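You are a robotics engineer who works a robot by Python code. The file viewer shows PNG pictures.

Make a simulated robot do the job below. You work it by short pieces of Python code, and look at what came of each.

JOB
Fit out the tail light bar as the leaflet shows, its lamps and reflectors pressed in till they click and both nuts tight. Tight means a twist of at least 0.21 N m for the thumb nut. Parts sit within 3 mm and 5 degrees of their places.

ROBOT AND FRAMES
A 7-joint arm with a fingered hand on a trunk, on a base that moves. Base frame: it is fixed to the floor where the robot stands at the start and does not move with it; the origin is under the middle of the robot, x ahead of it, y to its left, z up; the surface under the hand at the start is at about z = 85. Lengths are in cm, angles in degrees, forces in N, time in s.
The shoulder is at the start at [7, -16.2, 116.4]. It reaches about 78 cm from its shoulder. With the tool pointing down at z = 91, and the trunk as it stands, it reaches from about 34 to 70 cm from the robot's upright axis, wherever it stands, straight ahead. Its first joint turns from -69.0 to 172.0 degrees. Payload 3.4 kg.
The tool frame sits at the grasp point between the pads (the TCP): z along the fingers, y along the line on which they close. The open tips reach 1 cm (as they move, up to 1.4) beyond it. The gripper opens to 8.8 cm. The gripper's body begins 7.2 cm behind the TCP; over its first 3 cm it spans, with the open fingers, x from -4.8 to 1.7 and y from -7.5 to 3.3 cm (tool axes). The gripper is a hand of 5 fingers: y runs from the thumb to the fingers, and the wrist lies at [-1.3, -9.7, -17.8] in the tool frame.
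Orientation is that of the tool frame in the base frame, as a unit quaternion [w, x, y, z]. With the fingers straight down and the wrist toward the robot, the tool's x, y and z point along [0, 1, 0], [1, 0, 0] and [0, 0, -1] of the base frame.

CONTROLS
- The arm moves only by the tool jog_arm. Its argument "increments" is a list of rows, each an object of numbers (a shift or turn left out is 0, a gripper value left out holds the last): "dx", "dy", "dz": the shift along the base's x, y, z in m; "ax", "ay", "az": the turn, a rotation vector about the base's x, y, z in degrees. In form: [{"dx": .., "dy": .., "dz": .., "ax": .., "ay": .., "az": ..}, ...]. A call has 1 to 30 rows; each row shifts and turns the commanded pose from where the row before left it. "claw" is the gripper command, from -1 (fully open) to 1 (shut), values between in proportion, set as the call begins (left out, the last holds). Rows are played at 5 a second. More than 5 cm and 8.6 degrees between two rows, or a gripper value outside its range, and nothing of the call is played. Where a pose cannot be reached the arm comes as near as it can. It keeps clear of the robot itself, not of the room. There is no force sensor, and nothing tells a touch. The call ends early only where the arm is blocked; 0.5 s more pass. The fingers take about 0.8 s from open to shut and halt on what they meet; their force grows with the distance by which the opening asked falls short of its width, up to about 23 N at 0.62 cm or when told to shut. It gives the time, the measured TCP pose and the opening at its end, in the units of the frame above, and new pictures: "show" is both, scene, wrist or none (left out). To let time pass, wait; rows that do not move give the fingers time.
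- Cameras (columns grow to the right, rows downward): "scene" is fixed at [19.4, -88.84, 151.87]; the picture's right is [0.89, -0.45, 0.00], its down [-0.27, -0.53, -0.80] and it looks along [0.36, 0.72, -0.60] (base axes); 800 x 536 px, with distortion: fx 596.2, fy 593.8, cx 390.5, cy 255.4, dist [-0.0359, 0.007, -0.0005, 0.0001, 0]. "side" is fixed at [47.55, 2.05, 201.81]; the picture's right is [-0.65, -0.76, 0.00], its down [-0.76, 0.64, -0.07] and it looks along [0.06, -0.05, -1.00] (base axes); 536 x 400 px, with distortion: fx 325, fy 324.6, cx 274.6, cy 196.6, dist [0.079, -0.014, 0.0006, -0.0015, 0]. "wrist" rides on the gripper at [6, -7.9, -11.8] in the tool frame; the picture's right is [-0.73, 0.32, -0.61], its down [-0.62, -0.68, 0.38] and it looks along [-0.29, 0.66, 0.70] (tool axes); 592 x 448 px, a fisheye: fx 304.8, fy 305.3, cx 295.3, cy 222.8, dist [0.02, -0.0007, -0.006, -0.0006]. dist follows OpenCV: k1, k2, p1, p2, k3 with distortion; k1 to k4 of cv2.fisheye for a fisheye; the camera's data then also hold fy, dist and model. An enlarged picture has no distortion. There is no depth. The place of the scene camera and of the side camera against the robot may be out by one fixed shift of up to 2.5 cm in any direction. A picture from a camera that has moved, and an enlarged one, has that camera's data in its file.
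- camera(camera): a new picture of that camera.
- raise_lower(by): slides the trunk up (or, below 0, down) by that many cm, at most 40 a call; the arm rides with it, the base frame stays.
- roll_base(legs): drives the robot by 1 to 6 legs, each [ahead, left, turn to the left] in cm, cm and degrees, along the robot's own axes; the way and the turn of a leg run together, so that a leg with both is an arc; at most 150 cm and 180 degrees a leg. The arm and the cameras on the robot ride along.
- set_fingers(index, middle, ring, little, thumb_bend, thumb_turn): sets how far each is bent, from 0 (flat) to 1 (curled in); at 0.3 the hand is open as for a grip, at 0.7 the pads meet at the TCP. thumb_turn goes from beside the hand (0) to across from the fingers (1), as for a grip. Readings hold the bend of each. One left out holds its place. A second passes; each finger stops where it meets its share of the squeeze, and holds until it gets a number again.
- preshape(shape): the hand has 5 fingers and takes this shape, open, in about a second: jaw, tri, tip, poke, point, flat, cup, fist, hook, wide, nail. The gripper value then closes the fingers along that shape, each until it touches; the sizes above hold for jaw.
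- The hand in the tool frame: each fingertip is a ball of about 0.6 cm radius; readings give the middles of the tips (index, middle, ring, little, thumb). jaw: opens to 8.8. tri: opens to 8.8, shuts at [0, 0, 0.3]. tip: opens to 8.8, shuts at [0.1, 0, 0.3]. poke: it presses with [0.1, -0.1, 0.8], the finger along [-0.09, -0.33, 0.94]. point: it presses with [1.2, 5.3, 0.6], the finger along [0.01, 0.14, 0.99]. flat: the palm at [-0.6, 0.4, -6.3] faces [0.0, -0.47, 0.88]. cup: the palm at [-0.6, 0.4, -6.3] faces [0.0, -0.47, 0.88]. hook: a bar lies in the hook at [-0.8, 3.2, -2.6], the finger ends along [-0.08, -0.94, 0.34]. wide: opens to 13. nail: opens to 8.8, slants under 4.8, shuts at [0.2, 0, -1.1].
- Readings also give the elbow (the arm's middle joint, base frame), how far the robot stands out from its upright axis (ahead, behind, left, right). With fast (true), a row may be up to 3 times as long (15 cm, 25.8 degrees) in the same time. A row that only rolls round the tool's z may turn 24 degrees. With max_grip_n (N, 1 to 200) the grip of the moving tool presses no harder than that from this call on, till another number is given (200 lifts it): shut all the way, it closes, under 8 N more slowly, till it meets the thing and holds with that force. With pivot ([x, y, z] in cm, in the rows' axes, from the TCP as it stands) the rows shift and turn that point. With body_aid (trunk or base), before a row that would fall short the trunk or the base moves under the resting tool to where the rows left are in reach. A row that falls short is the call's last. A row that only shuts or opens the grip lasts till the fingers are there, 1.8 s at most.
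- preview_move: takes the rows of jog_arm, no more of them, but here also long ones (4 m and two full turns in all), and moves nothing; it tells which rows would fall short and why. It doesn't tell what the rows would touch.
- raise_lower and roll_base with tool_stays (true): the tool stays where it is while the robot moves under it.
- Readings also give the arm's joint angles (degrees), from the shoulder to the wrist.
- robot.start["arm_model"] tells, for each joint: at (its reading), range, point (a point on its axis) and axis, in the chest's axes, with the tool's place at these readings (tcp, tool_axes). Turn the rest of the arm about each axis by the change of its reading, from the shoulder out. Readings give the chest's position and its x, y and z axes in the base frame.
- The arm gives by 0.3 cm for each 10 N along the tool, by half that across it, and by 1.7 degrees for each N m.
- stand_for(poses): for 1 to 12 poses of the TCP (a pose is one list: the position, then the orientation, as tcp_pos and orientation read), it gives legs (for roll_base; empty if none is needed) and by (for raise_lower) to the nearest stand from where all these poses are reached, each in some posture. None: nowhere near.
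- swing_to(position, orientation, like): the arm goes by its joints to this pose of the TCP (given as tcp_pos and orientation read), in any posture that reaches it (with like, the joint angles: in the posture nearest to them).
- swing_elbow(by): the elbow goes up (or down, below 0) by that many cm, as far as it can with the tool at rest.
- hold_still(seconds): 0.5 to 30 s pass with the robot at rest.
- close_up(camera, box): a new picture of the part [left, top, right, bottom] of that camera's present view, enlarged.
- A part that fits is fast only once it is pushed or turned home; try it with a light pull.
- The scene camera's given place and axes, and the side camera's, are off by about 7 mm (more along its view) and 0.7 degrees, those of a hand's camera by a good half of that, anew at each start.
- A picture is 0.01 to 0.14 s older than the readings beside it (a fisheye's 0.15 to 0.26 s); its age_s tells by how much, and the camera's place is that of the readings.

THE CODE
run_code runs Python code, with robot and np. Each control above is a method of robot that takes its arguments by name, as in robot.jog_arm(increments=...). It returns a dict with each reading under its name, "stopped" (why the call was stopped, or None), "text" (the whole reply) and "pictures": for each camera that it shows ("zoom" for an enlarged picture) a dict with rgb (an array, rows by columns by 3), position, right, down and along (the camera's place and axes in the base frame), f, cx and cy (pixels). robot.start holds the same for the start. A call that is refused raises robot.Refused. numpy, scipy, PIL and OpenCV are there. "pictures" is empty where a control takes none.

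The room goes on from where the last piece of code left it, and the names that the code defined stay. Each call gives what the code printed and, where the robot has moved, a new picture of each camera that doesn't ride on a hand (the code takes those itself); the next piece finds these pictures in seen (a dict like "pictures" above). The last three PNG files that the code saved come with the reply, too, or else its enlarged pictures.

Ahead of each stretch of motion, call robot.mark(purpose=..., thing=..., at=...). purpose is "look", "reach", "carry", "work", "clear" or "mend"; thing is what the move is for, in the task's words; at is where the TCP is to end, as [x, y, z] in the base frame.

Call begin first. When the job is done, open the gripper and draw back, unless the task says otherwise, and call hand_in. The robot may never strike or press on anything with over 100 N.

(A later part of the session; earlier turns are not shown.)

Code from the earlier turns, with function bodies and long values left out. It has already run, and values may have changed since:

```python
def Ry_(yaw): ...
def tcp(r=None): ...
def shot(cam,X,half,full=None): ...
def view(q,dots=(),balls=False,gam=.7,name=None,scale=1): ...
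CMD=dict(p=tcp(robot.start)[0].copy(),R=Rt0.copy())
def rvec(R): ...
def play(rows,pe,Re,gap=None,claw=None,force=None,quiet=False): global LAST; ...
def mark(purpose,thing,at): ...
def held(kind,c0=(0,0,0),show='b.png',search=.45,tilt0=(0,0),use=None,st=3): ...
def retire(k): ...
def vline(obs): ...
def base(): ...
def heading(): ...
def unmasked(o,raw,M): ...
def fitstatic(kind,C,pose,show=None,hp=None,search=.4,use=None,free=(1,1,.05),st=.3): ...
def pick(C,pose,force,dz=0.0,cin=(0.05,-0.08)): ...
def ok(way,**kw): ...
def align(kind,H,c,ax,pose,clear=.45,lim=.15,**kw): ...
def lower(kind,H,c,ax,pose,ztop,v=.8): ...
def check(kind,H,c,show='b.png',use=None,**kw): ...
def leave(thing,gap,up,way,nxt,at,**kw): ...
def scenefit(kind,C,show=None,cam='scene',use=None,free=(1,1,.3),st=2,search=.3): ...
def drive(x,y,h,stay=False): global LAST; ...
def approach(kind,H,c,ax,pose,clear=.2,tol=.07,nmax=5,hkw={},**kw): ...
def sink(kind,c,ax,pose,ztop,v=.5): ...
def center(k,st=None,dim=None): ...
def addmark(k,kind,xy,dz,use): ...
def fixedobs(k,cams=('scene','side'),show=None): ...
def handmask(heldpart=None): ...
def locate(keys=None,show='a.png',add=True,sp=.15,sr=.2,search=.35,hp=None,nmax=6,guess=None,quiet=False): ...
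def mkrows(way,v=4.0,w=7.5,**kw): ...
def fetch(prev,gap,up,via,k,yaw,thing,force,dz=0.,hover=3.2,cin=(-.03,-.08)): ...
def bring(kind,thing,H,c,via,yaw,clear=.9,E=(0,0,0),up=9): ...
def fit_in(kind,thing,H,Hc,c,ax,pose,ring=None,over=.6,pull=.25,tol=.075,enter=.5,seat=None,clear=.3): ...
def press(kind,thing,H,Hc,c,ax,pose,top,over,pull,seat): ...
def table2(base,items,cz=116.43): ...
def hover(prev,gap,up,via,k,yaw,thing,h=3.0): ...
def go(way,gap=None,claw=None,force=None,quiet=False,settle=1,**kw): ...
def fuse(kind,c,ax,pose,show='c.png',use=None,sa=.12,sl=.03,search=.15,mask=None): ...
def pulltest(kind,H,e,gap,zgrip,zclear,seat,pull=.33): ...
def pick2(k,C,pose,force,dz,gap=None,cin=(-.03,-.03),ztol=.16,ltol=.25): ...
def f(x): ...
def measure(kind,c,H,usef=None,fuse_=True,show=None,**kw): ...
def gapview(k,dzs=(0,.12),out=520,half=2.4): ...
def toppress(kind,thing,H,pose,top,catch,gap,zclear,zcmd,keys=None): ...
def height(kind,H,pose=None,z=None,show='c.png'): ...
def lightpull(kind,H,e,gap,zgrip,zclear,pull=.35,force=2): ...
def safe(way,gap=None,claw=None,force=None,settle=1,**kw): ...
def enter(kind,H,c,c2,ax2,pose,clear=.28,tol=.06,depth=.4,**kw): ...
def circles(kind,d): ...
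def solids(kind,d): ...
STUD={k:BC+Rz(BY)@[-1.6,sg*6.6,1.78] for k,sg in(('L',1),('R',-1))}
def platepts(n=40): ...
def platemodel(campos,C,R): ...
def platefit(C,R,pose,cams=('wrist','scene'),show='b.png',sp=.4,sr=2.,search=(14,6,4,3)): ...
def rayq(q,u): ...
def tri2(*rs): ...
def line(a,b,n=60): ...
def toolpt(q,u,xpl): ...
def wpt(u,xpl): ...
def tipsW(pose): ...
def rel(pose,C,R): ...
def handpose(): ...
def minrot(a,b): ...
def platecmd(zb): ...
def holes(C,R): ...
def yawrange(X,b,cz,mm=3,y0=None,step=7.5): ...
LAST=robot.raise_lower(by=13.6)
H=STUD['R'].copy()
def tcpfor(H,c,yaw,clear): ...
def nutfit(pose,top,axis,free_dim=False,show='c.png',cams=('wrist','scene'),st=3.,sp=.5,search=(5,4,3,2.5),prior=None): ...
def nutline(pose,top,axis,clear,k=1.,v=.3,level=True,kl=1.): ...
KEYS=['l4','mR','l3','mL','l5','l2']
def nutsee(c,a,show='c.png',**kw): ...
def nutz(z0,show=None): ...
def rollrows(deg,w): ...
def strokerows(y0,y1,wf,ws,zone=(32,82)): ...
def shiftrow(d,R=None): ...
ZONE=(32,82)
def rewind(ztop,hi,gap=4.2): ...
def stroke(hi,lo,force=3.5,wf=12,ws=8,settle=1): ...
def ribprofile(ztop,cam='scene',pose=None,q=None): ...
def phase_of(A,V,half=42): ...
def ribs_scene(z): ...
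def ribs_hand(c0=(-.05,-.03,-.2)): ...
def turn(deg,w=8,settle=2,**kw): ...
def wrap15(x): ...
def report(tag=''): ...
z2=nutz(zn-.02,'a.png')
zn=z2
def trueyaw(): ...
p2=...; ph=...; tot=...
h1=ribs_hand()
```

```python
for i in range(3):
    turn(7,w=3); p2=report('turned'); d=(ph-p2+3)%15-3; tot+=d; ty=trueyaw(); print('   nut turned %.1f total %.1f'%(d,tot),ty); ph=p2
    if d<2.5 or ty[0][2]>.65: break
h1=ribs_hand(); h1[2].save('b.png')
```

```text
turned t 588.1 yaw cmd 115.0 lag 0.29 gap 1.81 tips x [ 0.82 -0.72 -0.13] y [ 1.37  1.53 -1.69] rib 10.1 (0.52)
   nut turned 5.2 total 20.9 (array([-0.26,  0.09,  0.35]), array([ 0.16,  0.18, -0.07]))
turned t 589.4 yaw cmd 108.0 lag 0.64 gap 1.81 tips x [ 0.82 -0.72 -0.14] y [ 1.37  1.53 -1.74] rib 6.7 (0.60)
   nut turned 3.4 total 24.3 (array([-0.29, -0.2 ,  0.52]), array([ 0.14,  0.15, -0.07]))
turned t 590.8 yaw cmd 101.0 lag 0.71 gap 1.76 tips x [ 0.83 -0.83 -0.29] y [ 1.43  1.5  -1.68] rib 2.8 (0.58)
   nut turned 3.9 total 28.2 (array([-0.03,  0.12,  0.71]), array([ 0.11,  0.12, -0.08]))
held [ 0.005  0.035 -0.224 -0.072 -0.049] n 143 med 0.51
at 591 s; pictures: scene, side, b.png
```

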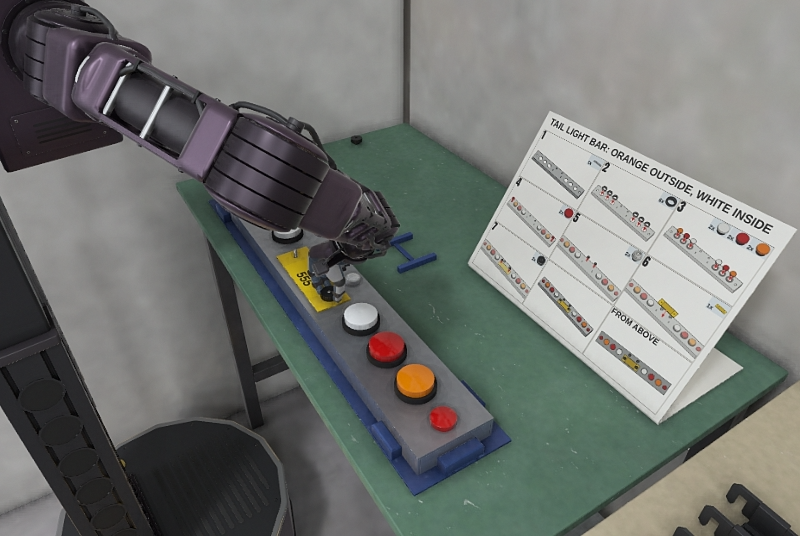

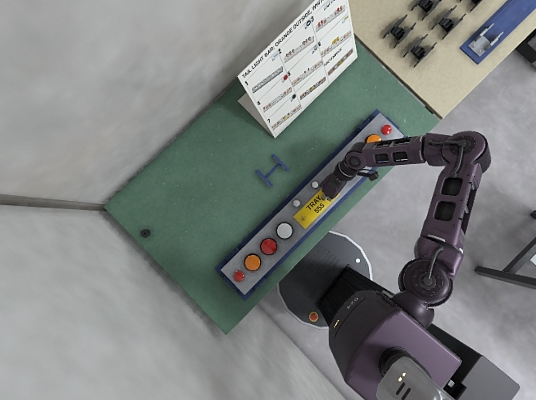

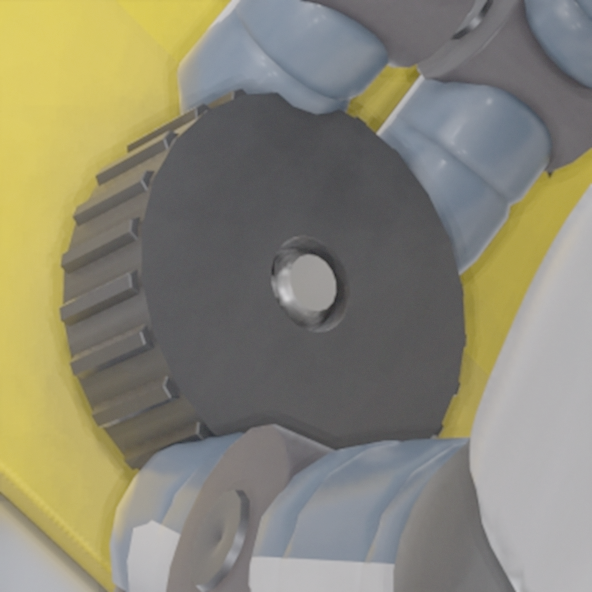

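```python
y1=trueyaw(); mark('clear','thumb nut',np.r_[H[:2],zn+8])
play([{}]*2,CMD['p'],CMD['R'],gap=4.2,quiet=True); p2=report('open'); y2=trueyaw(); print('nut turned back',wrap15(p2-ph),y1,y2,'spring-back',y1[0][2]-y2[0][2],'-> N m',(y1[0][2]-y2[0][2])/1.7)
zR=nutz(zn,'a.png')
NL=center('nutL')-[0,0,.2]; print(NL)
for b,cz in [((13.7,7.1,48),116.4),((16,7,38),116.4),((16,7,38),130),((16,7,50),130),((18,7,45),130),((18,7,55),130),((16,7,60),130),((20,6,50),130),((18,7,50),124)]:
    table2(b,[('nutL',NL)],cz)
```

```text
open t 592.5 yaw cmd 101.0 lag 0.14 gap 4.18 tips x [ 0.7  -0.69  0.01] y [ 2.7   2.66 -2.78] rib 3.9 (0.49)
nut turned back 1.1038039386996434 (array([-0.03,  0.12,  0.71]), array([ 0.11,  0.12, -0.08])) (array([-0.06,  0.05,  0.17]), array([ 0.11,  0.15, -0.02])) spring-back 0.5399999999999999 -> N m 0.3176470588235294
scene nut [ 44.155 -18.454  90.752  -0.071   0.104] d [-0.046  0.     0.006] med 0.48
[74.632 39.173 86.312]
base (13.7, 7.1, 48) 116.4 shoulder [30.349  1.529]
        -75-60-45-30-15  0 15 30 45 60 75 90105120135150165
nutL      .  .  .  2  7 12 19 28 36 43 41 30  9  .  .  .  .
base (16, 7, 38) 116.4 shoulder [31.428 -1.377]
        -75-60-45-30-15  0 15 30 45 60 75 90105120135150165
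nutL      .  .  .  3  6 12 19 26 35 40 39 29  .  .  .  .  .
base (16, 7, 38) 130 shoulder [31.428 -1.377]
        -75-60-45-30-15  0 15 30 45 60 75 90105120135150165
nutL      .  .  .  .  .  . 27 33 33 23  .  .  .  .  .  .  .
base (16, 7, 50) 130 shoulder [32.833  2.013]
        -75-60-45-30-15  0 15 30 45 60 75 90105120135150165
nutL      .  .  .  . 18 23 30 40 44 38  9  9  .  .  .  .  .
base (18, 7, 45) 130 shoulder [34.334  0.565]
        -75-60-45-30-15  0 15 30 45 60 75 90105120135150165
nutL      .  .  .  . 16 21 28 37 45 40  4 22  .  .  .  .  .
base (18, 7, 55) 130 shoulder [35.203  3.499]
        -75-60-45-30-15  0 15 30 45 60 75 90105120135150165
nutL      .  .  .  9 13 18 26 36 44 37  3 14 20  .  .  .  .
base (16, 7, 60) 130 shoulder [33.443  5.012]
        -75-60-45-30-15  0 15 30 45 60 75 90105120135150165
nutL      .  .  . 11 15 21 29 40 42 28  6 18  .  .  .  .  .
base (20, 6, 50) 130 shoulder [36.833  1.013]
        -75-60-45-30-15  0 15 30 45 60 75 90105120135150165
nutL      .  .  . 10 12 17 24 33 45 40  1 12 20  .  .  .  .
base (18, 7, 50) 124 shoulder [34.833  2.013]
        -75-60-45-30-15  0 15 30 45 60 75 90105120135150165
nutL      .  .  0  4  8 13 20 29 40 44 45 44 29  .  .  .  .
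at 593 s; pictures: scene, side, a.png
```

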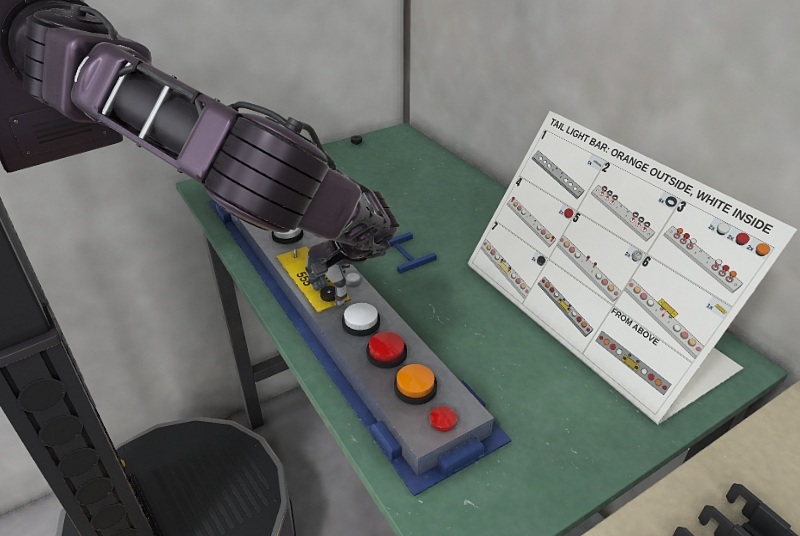

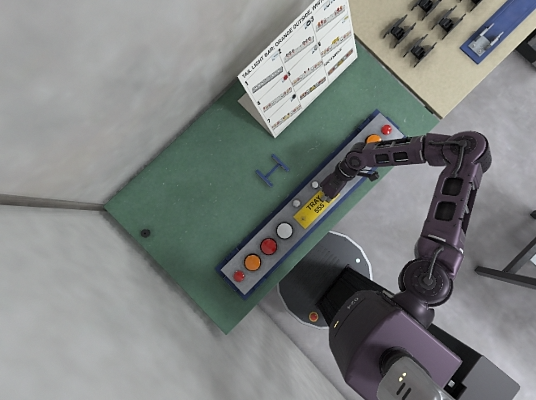

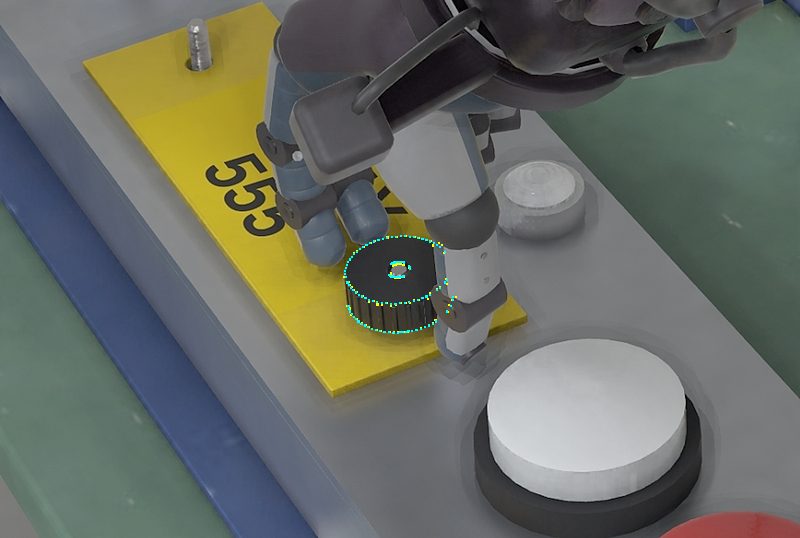

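```python
mark('work','thumb nut',np.r_[H[:2],zn-.22])
play(rollrows(41,12)+[{}],CMD['p'],Ry_(142),quiet=True); ph=report('open'); print(trueyaw())
play([{}]*2,CMD['p'],CMD['R'],claw=1.,force=18,quiet=True); tot=0
for dg in (21,7,7):
    turn(dg,w=4); p2=report('turned'); d=(ph-p2+3)%15-3; tot+=d; ty=trueyaw(); print('   nut turned %.1f total %.1f'%(d,tot),ty); ph=p2
    if tot>10: break
y1=ty; mark('clear','thumb nut',np.r_[H[:2],zn+8])
play([{}]*2,CMD['p'],CMD['R'],gap=4.2,quiet=True); p2=report('open'); y2=trueyaw(); print('nut turned back',wrap15(p2-ph),y1,y2,'spring-back',y1[0][2]-y2[0][2],'-> N m',(y1[0][2]-y2[0][2])/1.7)
zR=nutz(zn,'a.png'); phR=p2
```

```text
open t 593.9 yaw cmd 142.0 lag -0.30 gap 4.18 tips x [ 0.7  -0.69  0.01] y [ 2.7   2.66 -2.78] rib 3.7 (0.47)
(array([-0.29, -0.15, -2.86]), array([ 0.13,  0.14, -0.11]))
turned t 598.0 yaw cmd 121.0 lag 0.10 gap 1.67 tips x [ 0.72 -0.76 -0.34] y [ 1.32  1.64 -1.61] rib 3.2 (0.48)
   nut turned 0.5 total 0.5 (array([-0.26,  0.09,  0.31]), array([-0.05,  0.05, -0.08]))
turned t 599.3 yaw cmd 114.0 lag 0.49 gap 1.71 tips x [ 0.89 -0.76 -0.23] y [ 1.23  1.64 -1.77] rib 2.9 (0.48)
   nut turned 0.3 total 0.7 (array([-0.31,  0.3 ,  0.86]), array([-0.09,  0.01, -0.07]))
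turned t 600.6 yaw cmd 107.0 lag 0.72 gap 1.71 tips x [ 0.89 -0.76 -0.21] y [ 1.23  1.64 -1.64] rib 12.0 (0.58)
   nut turned 6.0 total 6.7 (array([-0.47,  0.05,  0.71]), array([-0.11,  0.02, -0.09]))
open t 602.1 yaw cmd 107.0 lag 0.02 gap 4.23 tips x [ 0.66 -0.73  0.07] y [ 2.67  2.74 -2.76] rib 13.1 (0.50)
nut turned back 1.1451760363214447 (array([-0.47,  0.05,  0.71]), array([-0.11,  0.02, -0.09])) (array([-0.48, -0.16, -0.04]), array([ 0.13,  0.07, -0.07])) spring-back 0.75 -> N m 0.4411764705882353
scene nut [ 44.165 -18.454  90.752   0.036   0.136] d [-0.036  0.     0.005] med 0.48
at 602 s; pictures: scene, side, a.png
```

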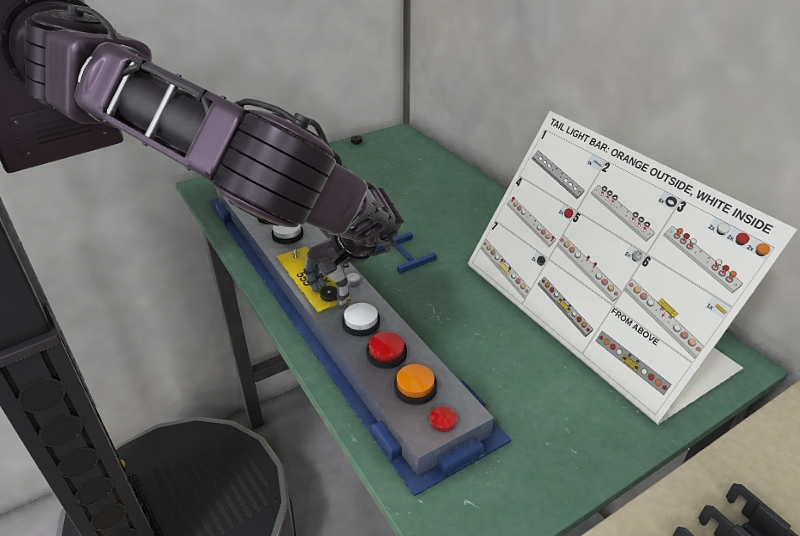

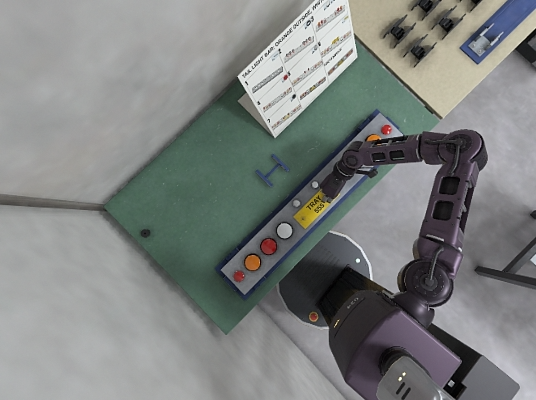

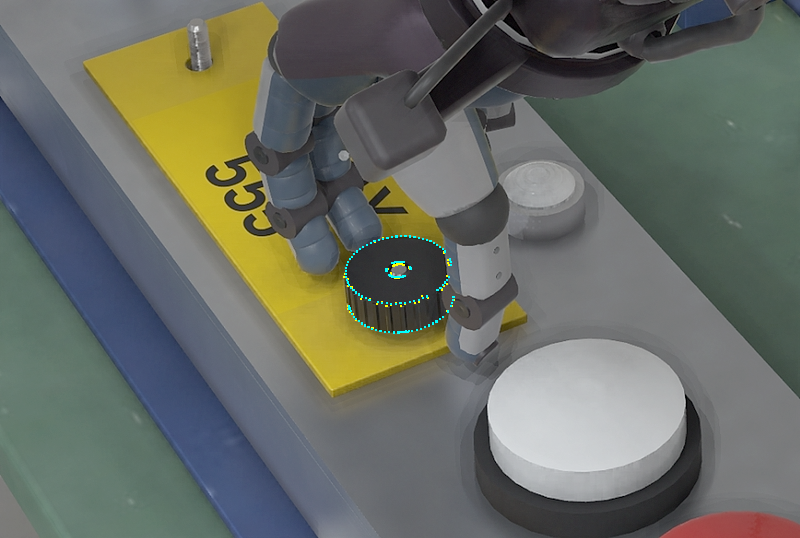

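```python
qs=shot('scene',[80,42,90],14); view(qs,name='a.png',scale=1.2)
qd=shot('side',[76,42,86],22); view(qd,name='b.png',scale=1.8)
xs=scenefit('nut',center('nutL'),free=(1,1,.02),st=.3); xd=scenefit('nut',center('nutL'),cam='side',free=(1,1,.02),st=.3)
```

```text
scene nut [74.642 39.175 86.513 -0.027 -0.004] d [0.011 0.002 0.   ] med 0.25
side nut [74.627 39.175 86.512  0.001 -0.006] d [-0.004  0.003  0.   ] med 0.26
at 602 s; pictures: a.png, b.png
```

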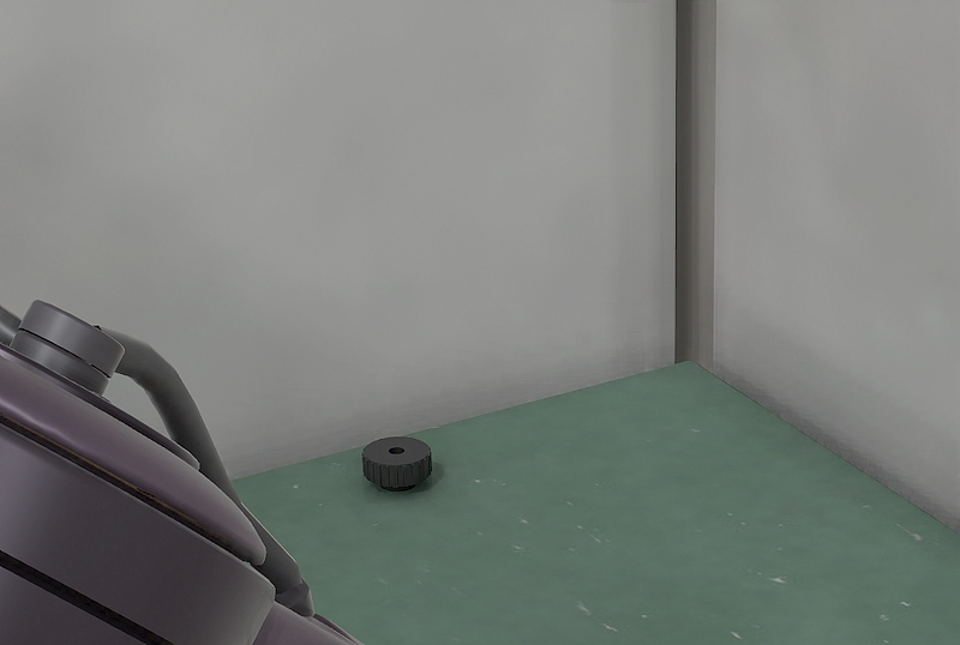

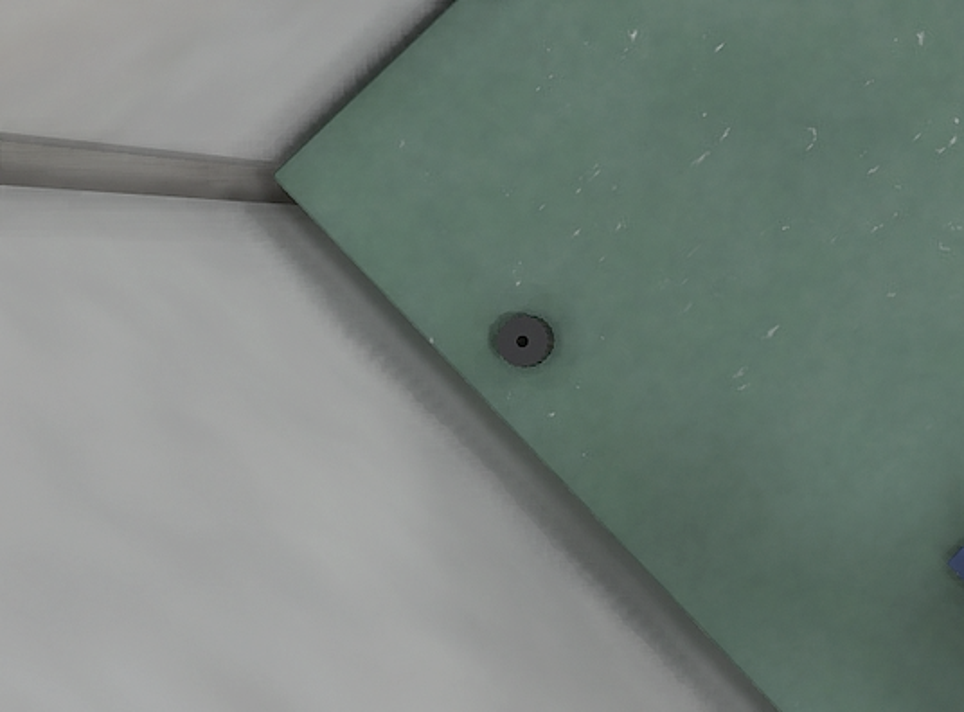

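```python
def plane(q,u1,u2):
    o,d1=rayq(q,u1); _,d2=rayq(q,u2); n=np.cross(d1,d2); n/=np.linalg.norm(n); return n,n@o
for nm,a,b in [('left wall end',((677,5),(675,360)),((0,185),(297,204))),('front wall end',((717,5),(714,370)),((0,133),(285,163)))]:
    n1,c1=plane(qs,np.array(a[0])/1.2,np.array(a[1])/1.2); n2,c2_=plane(qd,np.array(b[0])/1.8,np.array(b[1])/1.8)
    print(nm,[np.linalg.solve(np.array([n1,n2,[0,0,1]]),[c1,c2_,z]) for z in (86,100)])
for uu in [(275,177),(470,385),(778,710)]:
    o,d=rayq(qd,np.array(uu)/1.8); print('table edge',o+d*(85.03-o[2])/d[2])
```

```text
left wall end [array([92.504, 47.822, 86.   ]), array([ 92.651,  48.031, 100.   ])]
front wall end [array([92.943, 44.886, 86.   ]), array([ 92.916,  44.893, 100.   ])]
table edge [91.361 44.551 85.03 ]
table edge [74.967 43.424 85.03 ]
table edge [49.742 41.558 85.03 ]
at 602 s; pictures: none, as the robot has not moved
```

```python
p=CMD['p'].copy(); mark('clear','thumb nut',[54,-12,99])
safe([(p+[0,0,3.5],None),(p+[3,2,7.5],75),([56,-11,99],-3)],settle=0)
C=center('nutL'); mark('reach','thumb nut',C+[0,0,-.2])
drive(16,7,50)
off=np.array([.08,.05,-.25])
way=[(C+[-2,-2.5,7.5],35),(C+[0,0,3.0]-off,35)]
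safe(way,settle=3)
pose=locate(keys=['nutL'],show='a.png',add=False)
print(C,LAST['joint angles'],LAST['chest position'])
```

```text
t 606.2 tcp [ 56.13 -10.86  99.  ] yaw -3.2 | off cmd [0.13 0.14 0.  ] [ 0.087  0.241 -0.241] gap 4.23 stopped None
base [16.21  7.48 50.5 ] 50.60819440611556 None
t 608.6 tcp [60.26 28.04 99.05] yaw 37.4 | off cmd [0. 0. 0.] [-0.052  0.153 -0.   ] gap 4.23 stopped None
t 611.1 tcp [74.63 39.2  89.64] yaw 35.2 | off cmd [ 0.078  0.077 -0.122] [-0.106 -0.203  0.23 ] gap 4.21 stopped None
locate [-0.1  -0.04 -0.07] [('nutL', 129, 1.04)]
true-cmd [-0.024  0.037 -0.187] [-0.1 -0.2  0.2]
[74.632 39.173 86.512] [67.3, 38.1, -97.5, 66.1, 41.6, -43.5, 71.2] [16.22, 7.25, 130.04]
at 611 s; pictures: scene, side, a.png
```

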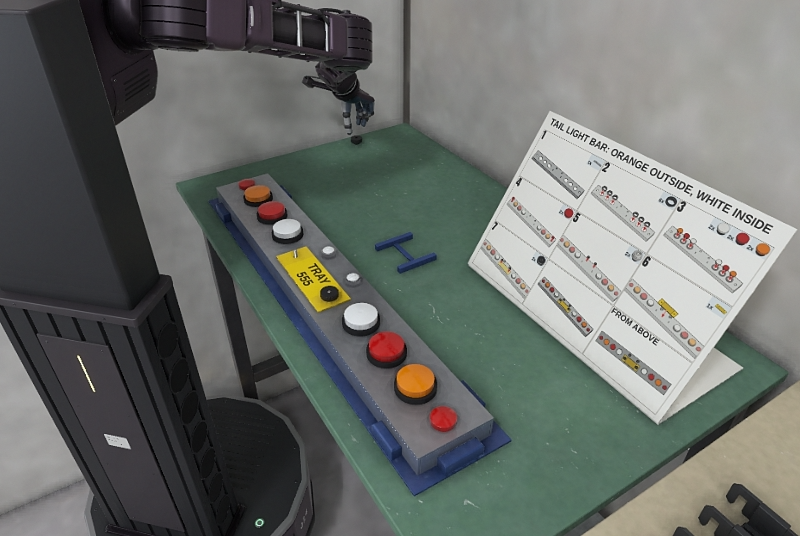

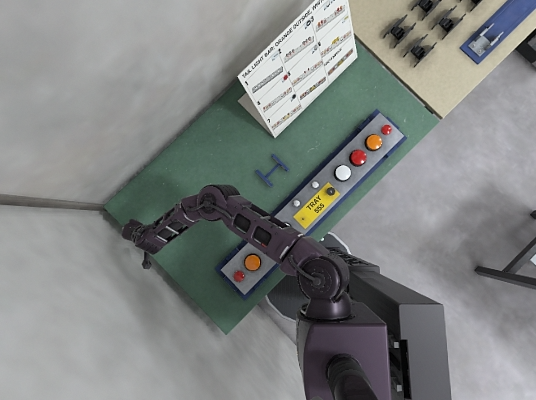

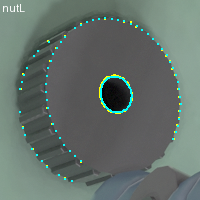

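```python
c,ax=pick2('nutL',C,pose,4.5,-.25)
c,ax=held('nut',c,show='b.png',search=.2); print(c,ax)
view(shot('scene',C,3),name='a.png',balls=True)
```

```text
locate [-0.04 -0.1   0.  ] [('nutL', 120, 0.92)]
true-cmd [ 0.058  0.104 -0.087] [-0.1 -0.2  0.2]
left to go [-0.082 -0.068 -0.101]
t 614.1 tcp [74.75 39.38 86.36] yaw 35.2 | off cmd [ 0.087  0.202 -0.09 ] [-0.106 -0.203  0.23 ] gap 2.29 stopped None
[[0.73, 1.65, 0.3], [-0.77, 1.62, 0.34], [-2.11, -0.61, -4.83], [-3.05, -0.74, -5.34], [-0.13, -1.7, 0.16]]
held [ 0.1   -0.242 -0.288  0.281  0.724] n 134 med 0.89
held [ 0.144 -0.331 -0.412  0.927  1.186] n 142 med 1.02
[ 0.144 -0.331 -0.412] [-0.021  0.016 -1.   ]
at 614 s; pictures: scene, side, b.png, a.png
```

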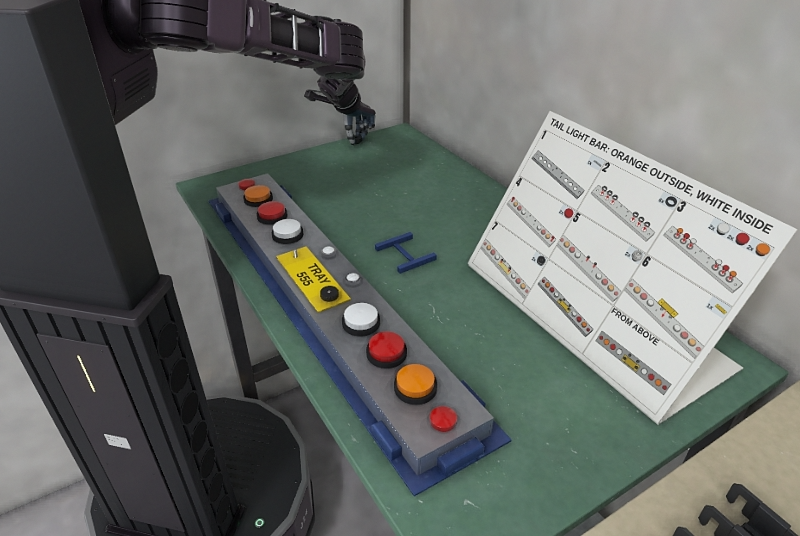

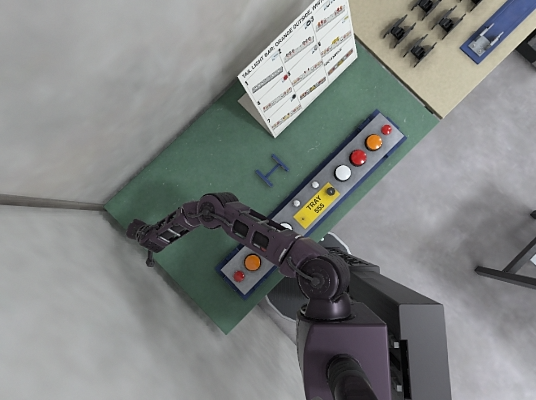

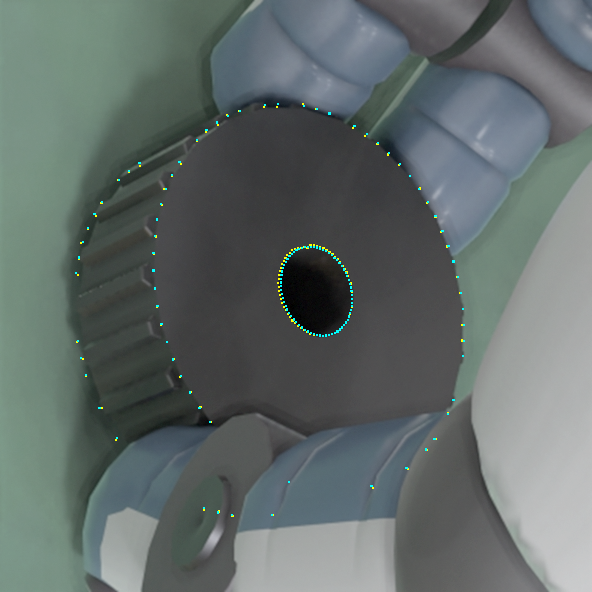

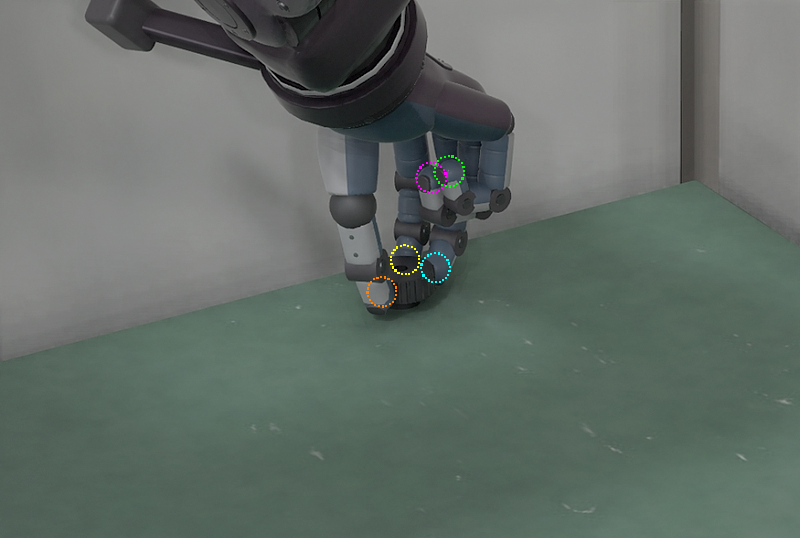

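```python
c=np.array([-.03,-.06,-.15]); H=STUD['L'].copy(); YS=150
mark('carry','thumb nut',tcpfor(H,c,YS,-1.1)); p=CMD['p'].copy()
safe([(p+[0,0,3],None),(p+[-9,-11,10],55)],settle=0)
assert 1.6<LAST['finger_gap']<2.6
drive(4,5.4,25)
t=tcpfor(H,c,YS,.7)-np.array([.08,.14,-.12]); p=CMD['p'].copy()
way=[(t+[4,1,3.5],120),(t+[0,0,1.2],YS),(t,YS)]
safe(way,settle=3)
print(LAST['joint angles'])
KEYS=['l3','mL','l4','mR','l2','l5']
c,c2,ax2,pose,top,bot=measure('nut',c,H,show='b.png',keys=KEYS)
top,axis=nutfit(pose,top,pose[1]@ax2,st=1.2); print('bottom-stud',top-axis*1.483-H,axis)
```

```text
t 616.2 tcp [65.78 28.27 96.25] yaw 55.2 | off cmd [ 0.117  0.092 -0.2  ] [0.034 0.109 0.196] gap 2.0 stopped None
base [ 3.75  5.45 24.9 ] 24.927596032494833 None
t 618.4 tcp [57.78  2.76 96.34] yaw 29.7 | off cmd [0. 0. 0.] [ 0.099 -0.058  0.   ] gap 1.89 stopped None
t 623.0 tcp [43.13 -5.48 93.11] yaw 149.7 | off cmd [ 0.049 -0.054  0.179] [ 0.042  0.157 -0.254] gap 1.87 stopped None
[76.5, 70.9, -113.3, 103.4, 118.4, -62.0, -109.7]
locate [-0.06 -0.09 -0.16] [('l3', 17, 0.28), ('mL', 156, 0.27), ('mR', 150, 0.26)]
true-cmd [-0.013 -0.14   0.016] [ 0.2  0.3 -0.3]
held [ 0.063 -0.005 -0.089 -0.092 -0.586] n 133 med 1.18
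fuse moved [-0.011  0.006  0.042] n 188 med 0.3
  >> bottom-hole [-0.193 -0.304  0.818] [-0.003 -0.015  1.   ] | hand cam only [-0.188 -0.314  0.775]
nut [43.044 -5.648 93.093  1.072 -0.429  1.383  0.323] sd [0.01 0.01 0.01 0.41 0.63] [('wrist', 53, 0.57), ('scene', 52, 1.09)]
bottom-stud [-0.172 -0.33   0.832] [-0.007 -0.019  1.   ]
at 623 s; pictures: scene, side, b.png, c.png
```

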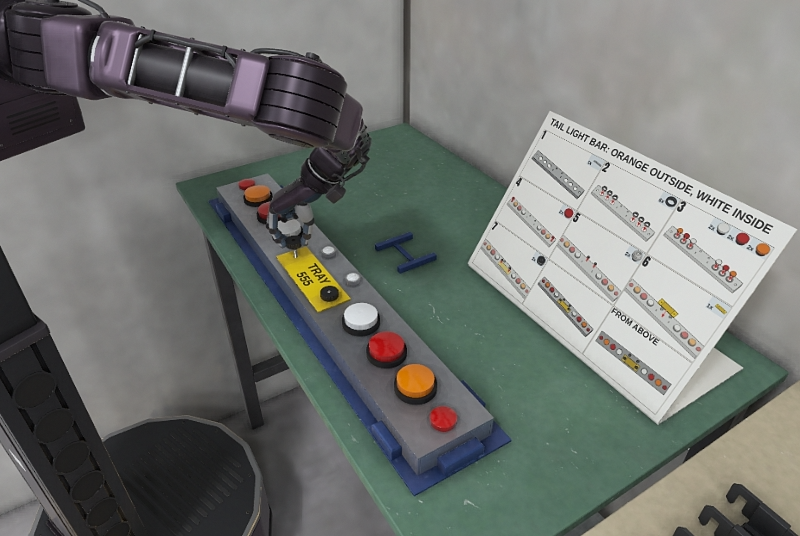

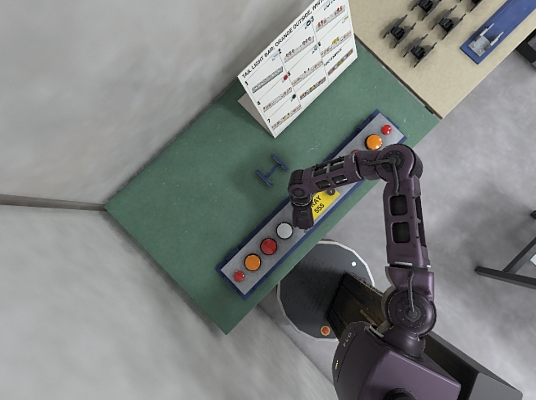

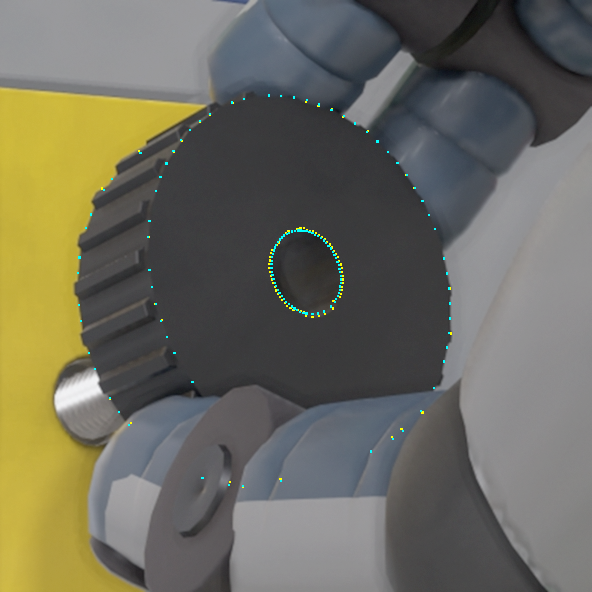

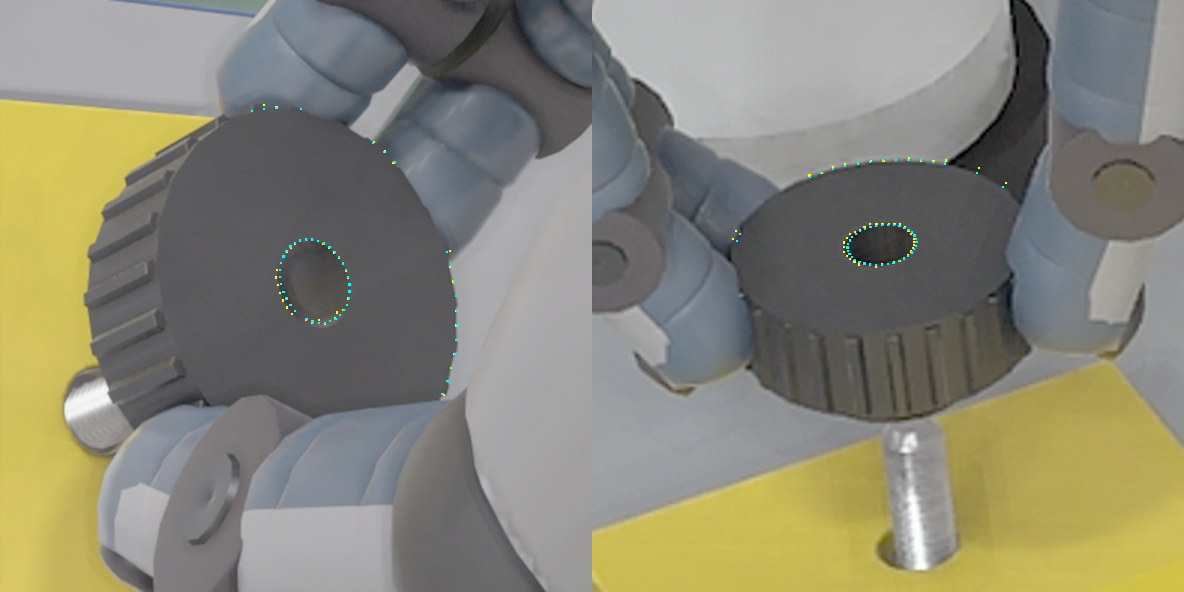

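```python
c=pose[1].T@(top-pose[0]); a=pose[1].T@axis
go([(CMD['p']+[.18,.30,-.6],None)],v=.3,settle=3,quiet=True)
c,c2,ax2,pose,top,bot=measure('nut',c,H,show=None,keys=KEYS)
top2,axis=nutfit(pose,top,pose[1]@ax2,st=1.2); print('bottom-stud',top2-axis*1.483-H,axis)
```

```text
locate [-0.01  0.04 -0.02] [('mL', 156, 0.31), ('mR', 145, 0.28)]
true-cmd [-0.002 -0.124 -0.023] [ 0.1  0.2 -0.3]
held [ 0.107 -0.095 -0.214  0.489 -0.499] n 135 med 0.92
fuse moved [-0.057  0.088 -0.136] n 184 med 0.25
  >> bottom-hole [0.011 0.003 0.125] [-0.005 -0.011  1.   ] | hand cam only [ 0.073 -0.094  0.261]
nut [43.226 -5.318 92.402  2.45  -0.189  1.383  0.323] sd [0.   0.01 0.01 0.43 0.65] [('wrist', 43, 0.65), ('scene', 46, 0.49)]
bottom-stud [0.003 0.035 0.142] [-0.003 -0.043  0.999]
at 625 s; pictures: scene, side, c.png
```

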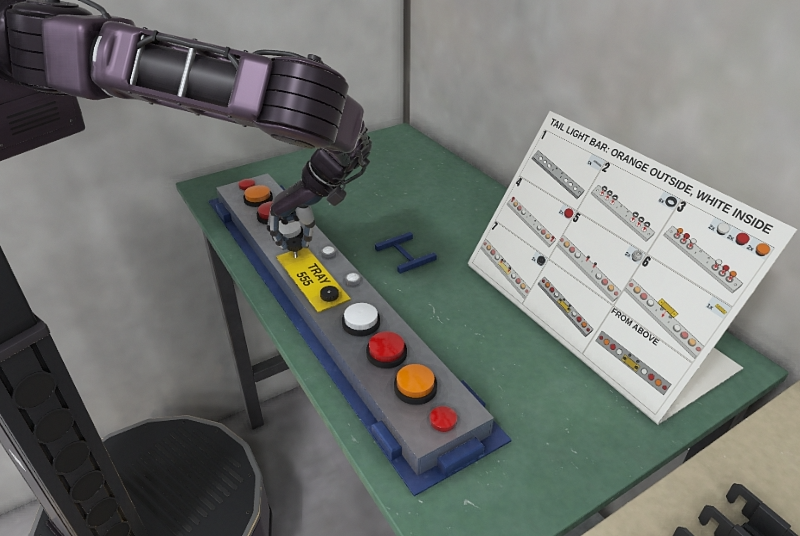

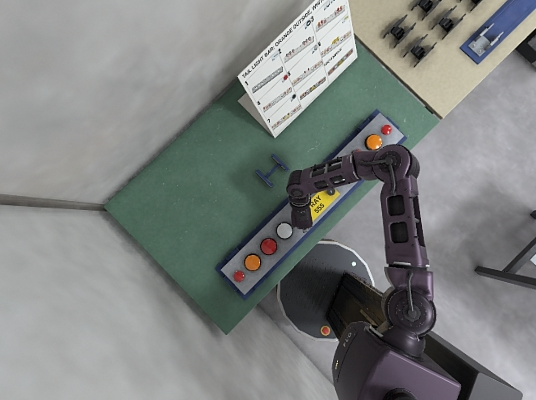

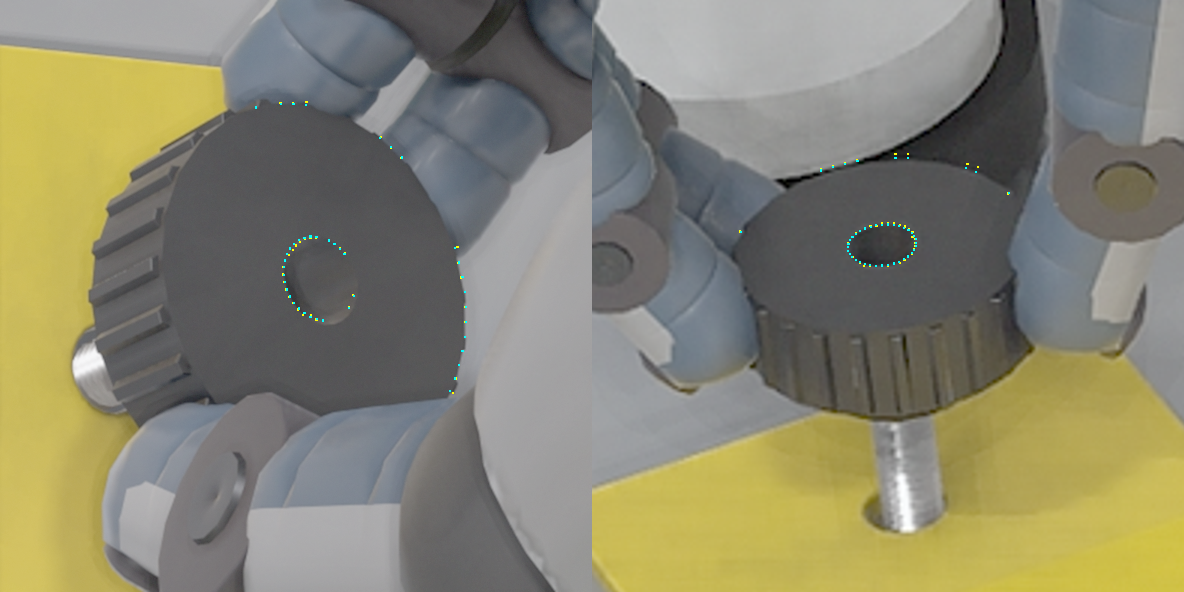

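```python
c=np.array([.06,0,-.09]); zn=92.40
go([(CMD['p']+[0,0,-.55],None)],v=.2,settle=2,quiet=True)
z2=nutz(zn-.5); print('tcp',tcp()[0],'nut top',z2); assert z2<92.02; zn=z2
go([(CMD['p']+[0,0,91.17-zn-.16],None)],v=.3,settle=2,quiet=True)
zn=nutz(91.17,'a.png'); print('tcp',tcp()[0],'nut top',zn)
pose,top,axis=nutsee(c,a)
for hi,lo in [(180,10)]:
    print(robot.preview_move(increments=(rollrows(lo-150,15)+rollrows(hi-lo,15))[:30])['text'][:300])
```

```text
scene nut [43.243 -5.29  91.981  0.886 -0.304] d [ 0.016 -0.     0.081] med 0.27
tcp [43.23 -5.29 91.91] nut top 91.98148627137816
scene nut [43.192 -5.29  91.156  0.152 -0.024] d [-0.035 -0.    -0.014] med 0.25
tcp [43.32 -5.35 90.95] nut top 91.15611262341957
locate [-0.01  0.1  -0.02] [('l3', 21, 0.29), ('mL', 156, 0.27), ('mR', 148, 0.25)]
true-cmd [ 0.054 -0.124  0.12 ] [ 0.2  0.2 -0.3]
held [ 0.126 -0.037 -0.345  0.723  0.756] n 134 med 0.77
nut [43.202 -5.268 91.132  0.538 -0.876  1.383  0.323] sd [0.01 0.01 0.01 0.46 0.53] [('wrist', 47, 0.59), ('scene', 51, 0.82)]
  >> bottom-stud [-0.002  0.035 -1.129] axis [-0.015 -0.009  1.   ] in hand [ 0.072  0.089 -0.201]
every row is in reach
fingertips at the last pose, as now bent (base frame): [[41.6, -6.0, 90.6], [41.7, -4.5, 90.6], [43.7, -3.1, 96.2], [43.8, -2.1, 96.6], [45.0, -5.3, 90.6]]
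at 628 s; pictures: scene, side, a.png, c.png
```

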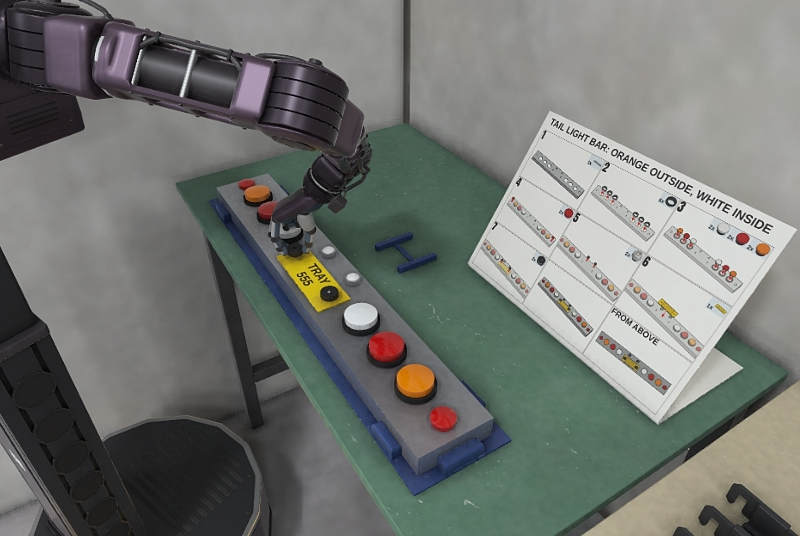

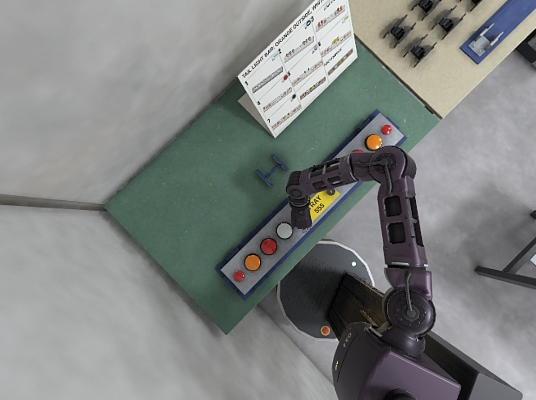

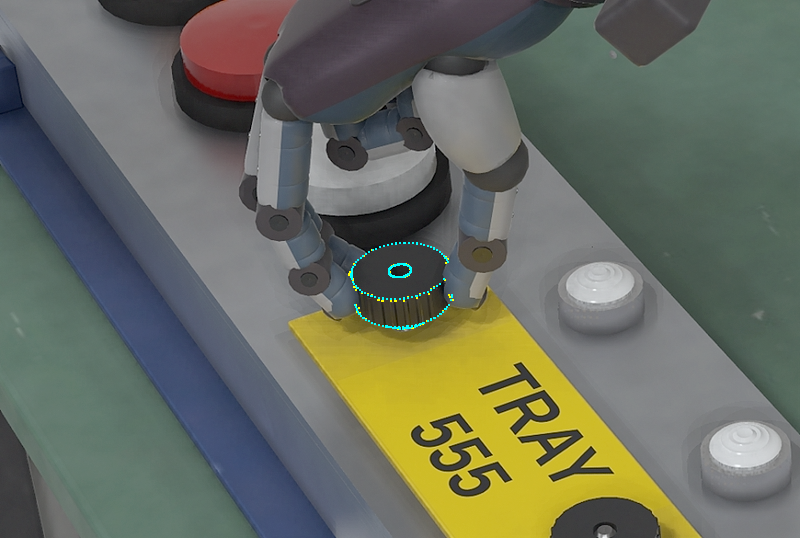

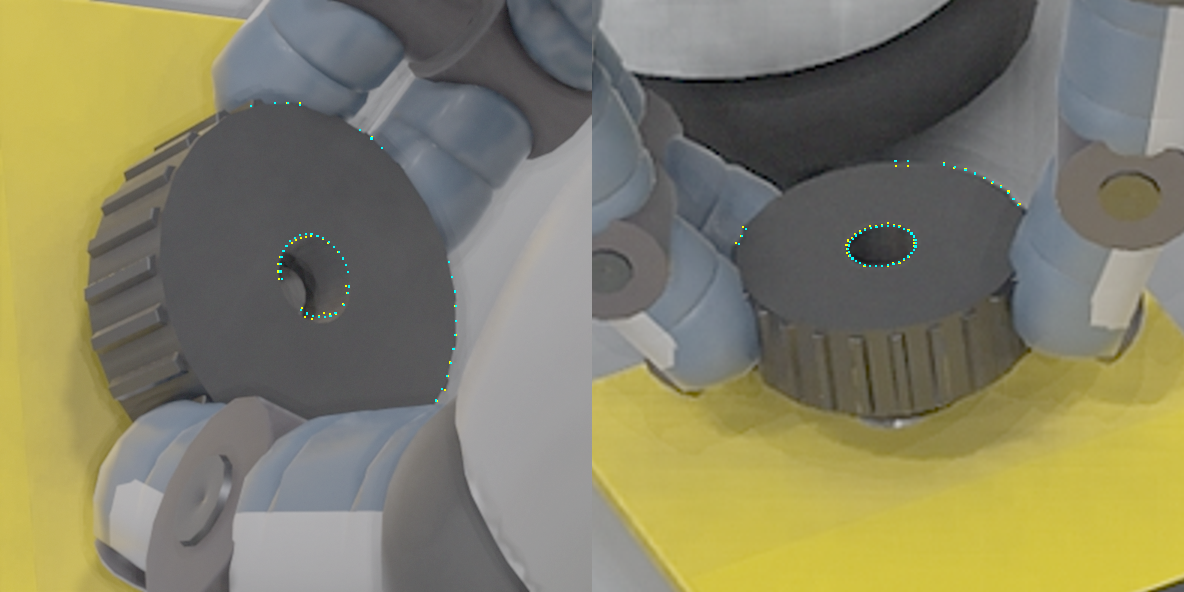

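```python
OFF=np.array([.03,-.12,.02]); ZONE=(47,97); mark('work','thumb nut',np.r_[H[:2],90.55])
zc=CMD['p'][2]; cn=np.array([.05,.03,0])
way=[(np.r_[(H-OFF-Ry_(y)@cn)[:2],zc-.02*(150-y)/140],y) for y in (115,80,45,10)]
go(way,w=8,v=1,blend=.01,settle=2)
print(LAST['joint angles'])
z2=nutz(zn-.04,'a.png'); print('nut top %.3f moved %.3f'%(z2,z2-zn)); zn=z2; print(trueyaw())
h1=ribs_hand(); h1[2].save('b.png')
```

```text
t 632.4 tcp [43.21 -5.46 90.91] yaw 10.0 | off cmd [ 0.033 -0.236  0.12 ] [ 0.411 -0.045 -0.022] gap 2.17 stopped None
[44.3, 77.0, -101.4, 135.5, -2.8, -67.2, 106.3]
scene nut [43.198 -5.29  91.121 -0.024 -0.025] d [-0.03  -0.     0.005] med 0.26
nut top 91.121 moved -0.035
(array([ 0.23, -0.04,  0.16]), array([ 0.08, -0.18,  0.1 ]))
held [ 0.155 -0.046 -0.331  0.222  0.044] n 139 med 1.02
at 632 s; pictures: scene, side, a.png, b.png
```

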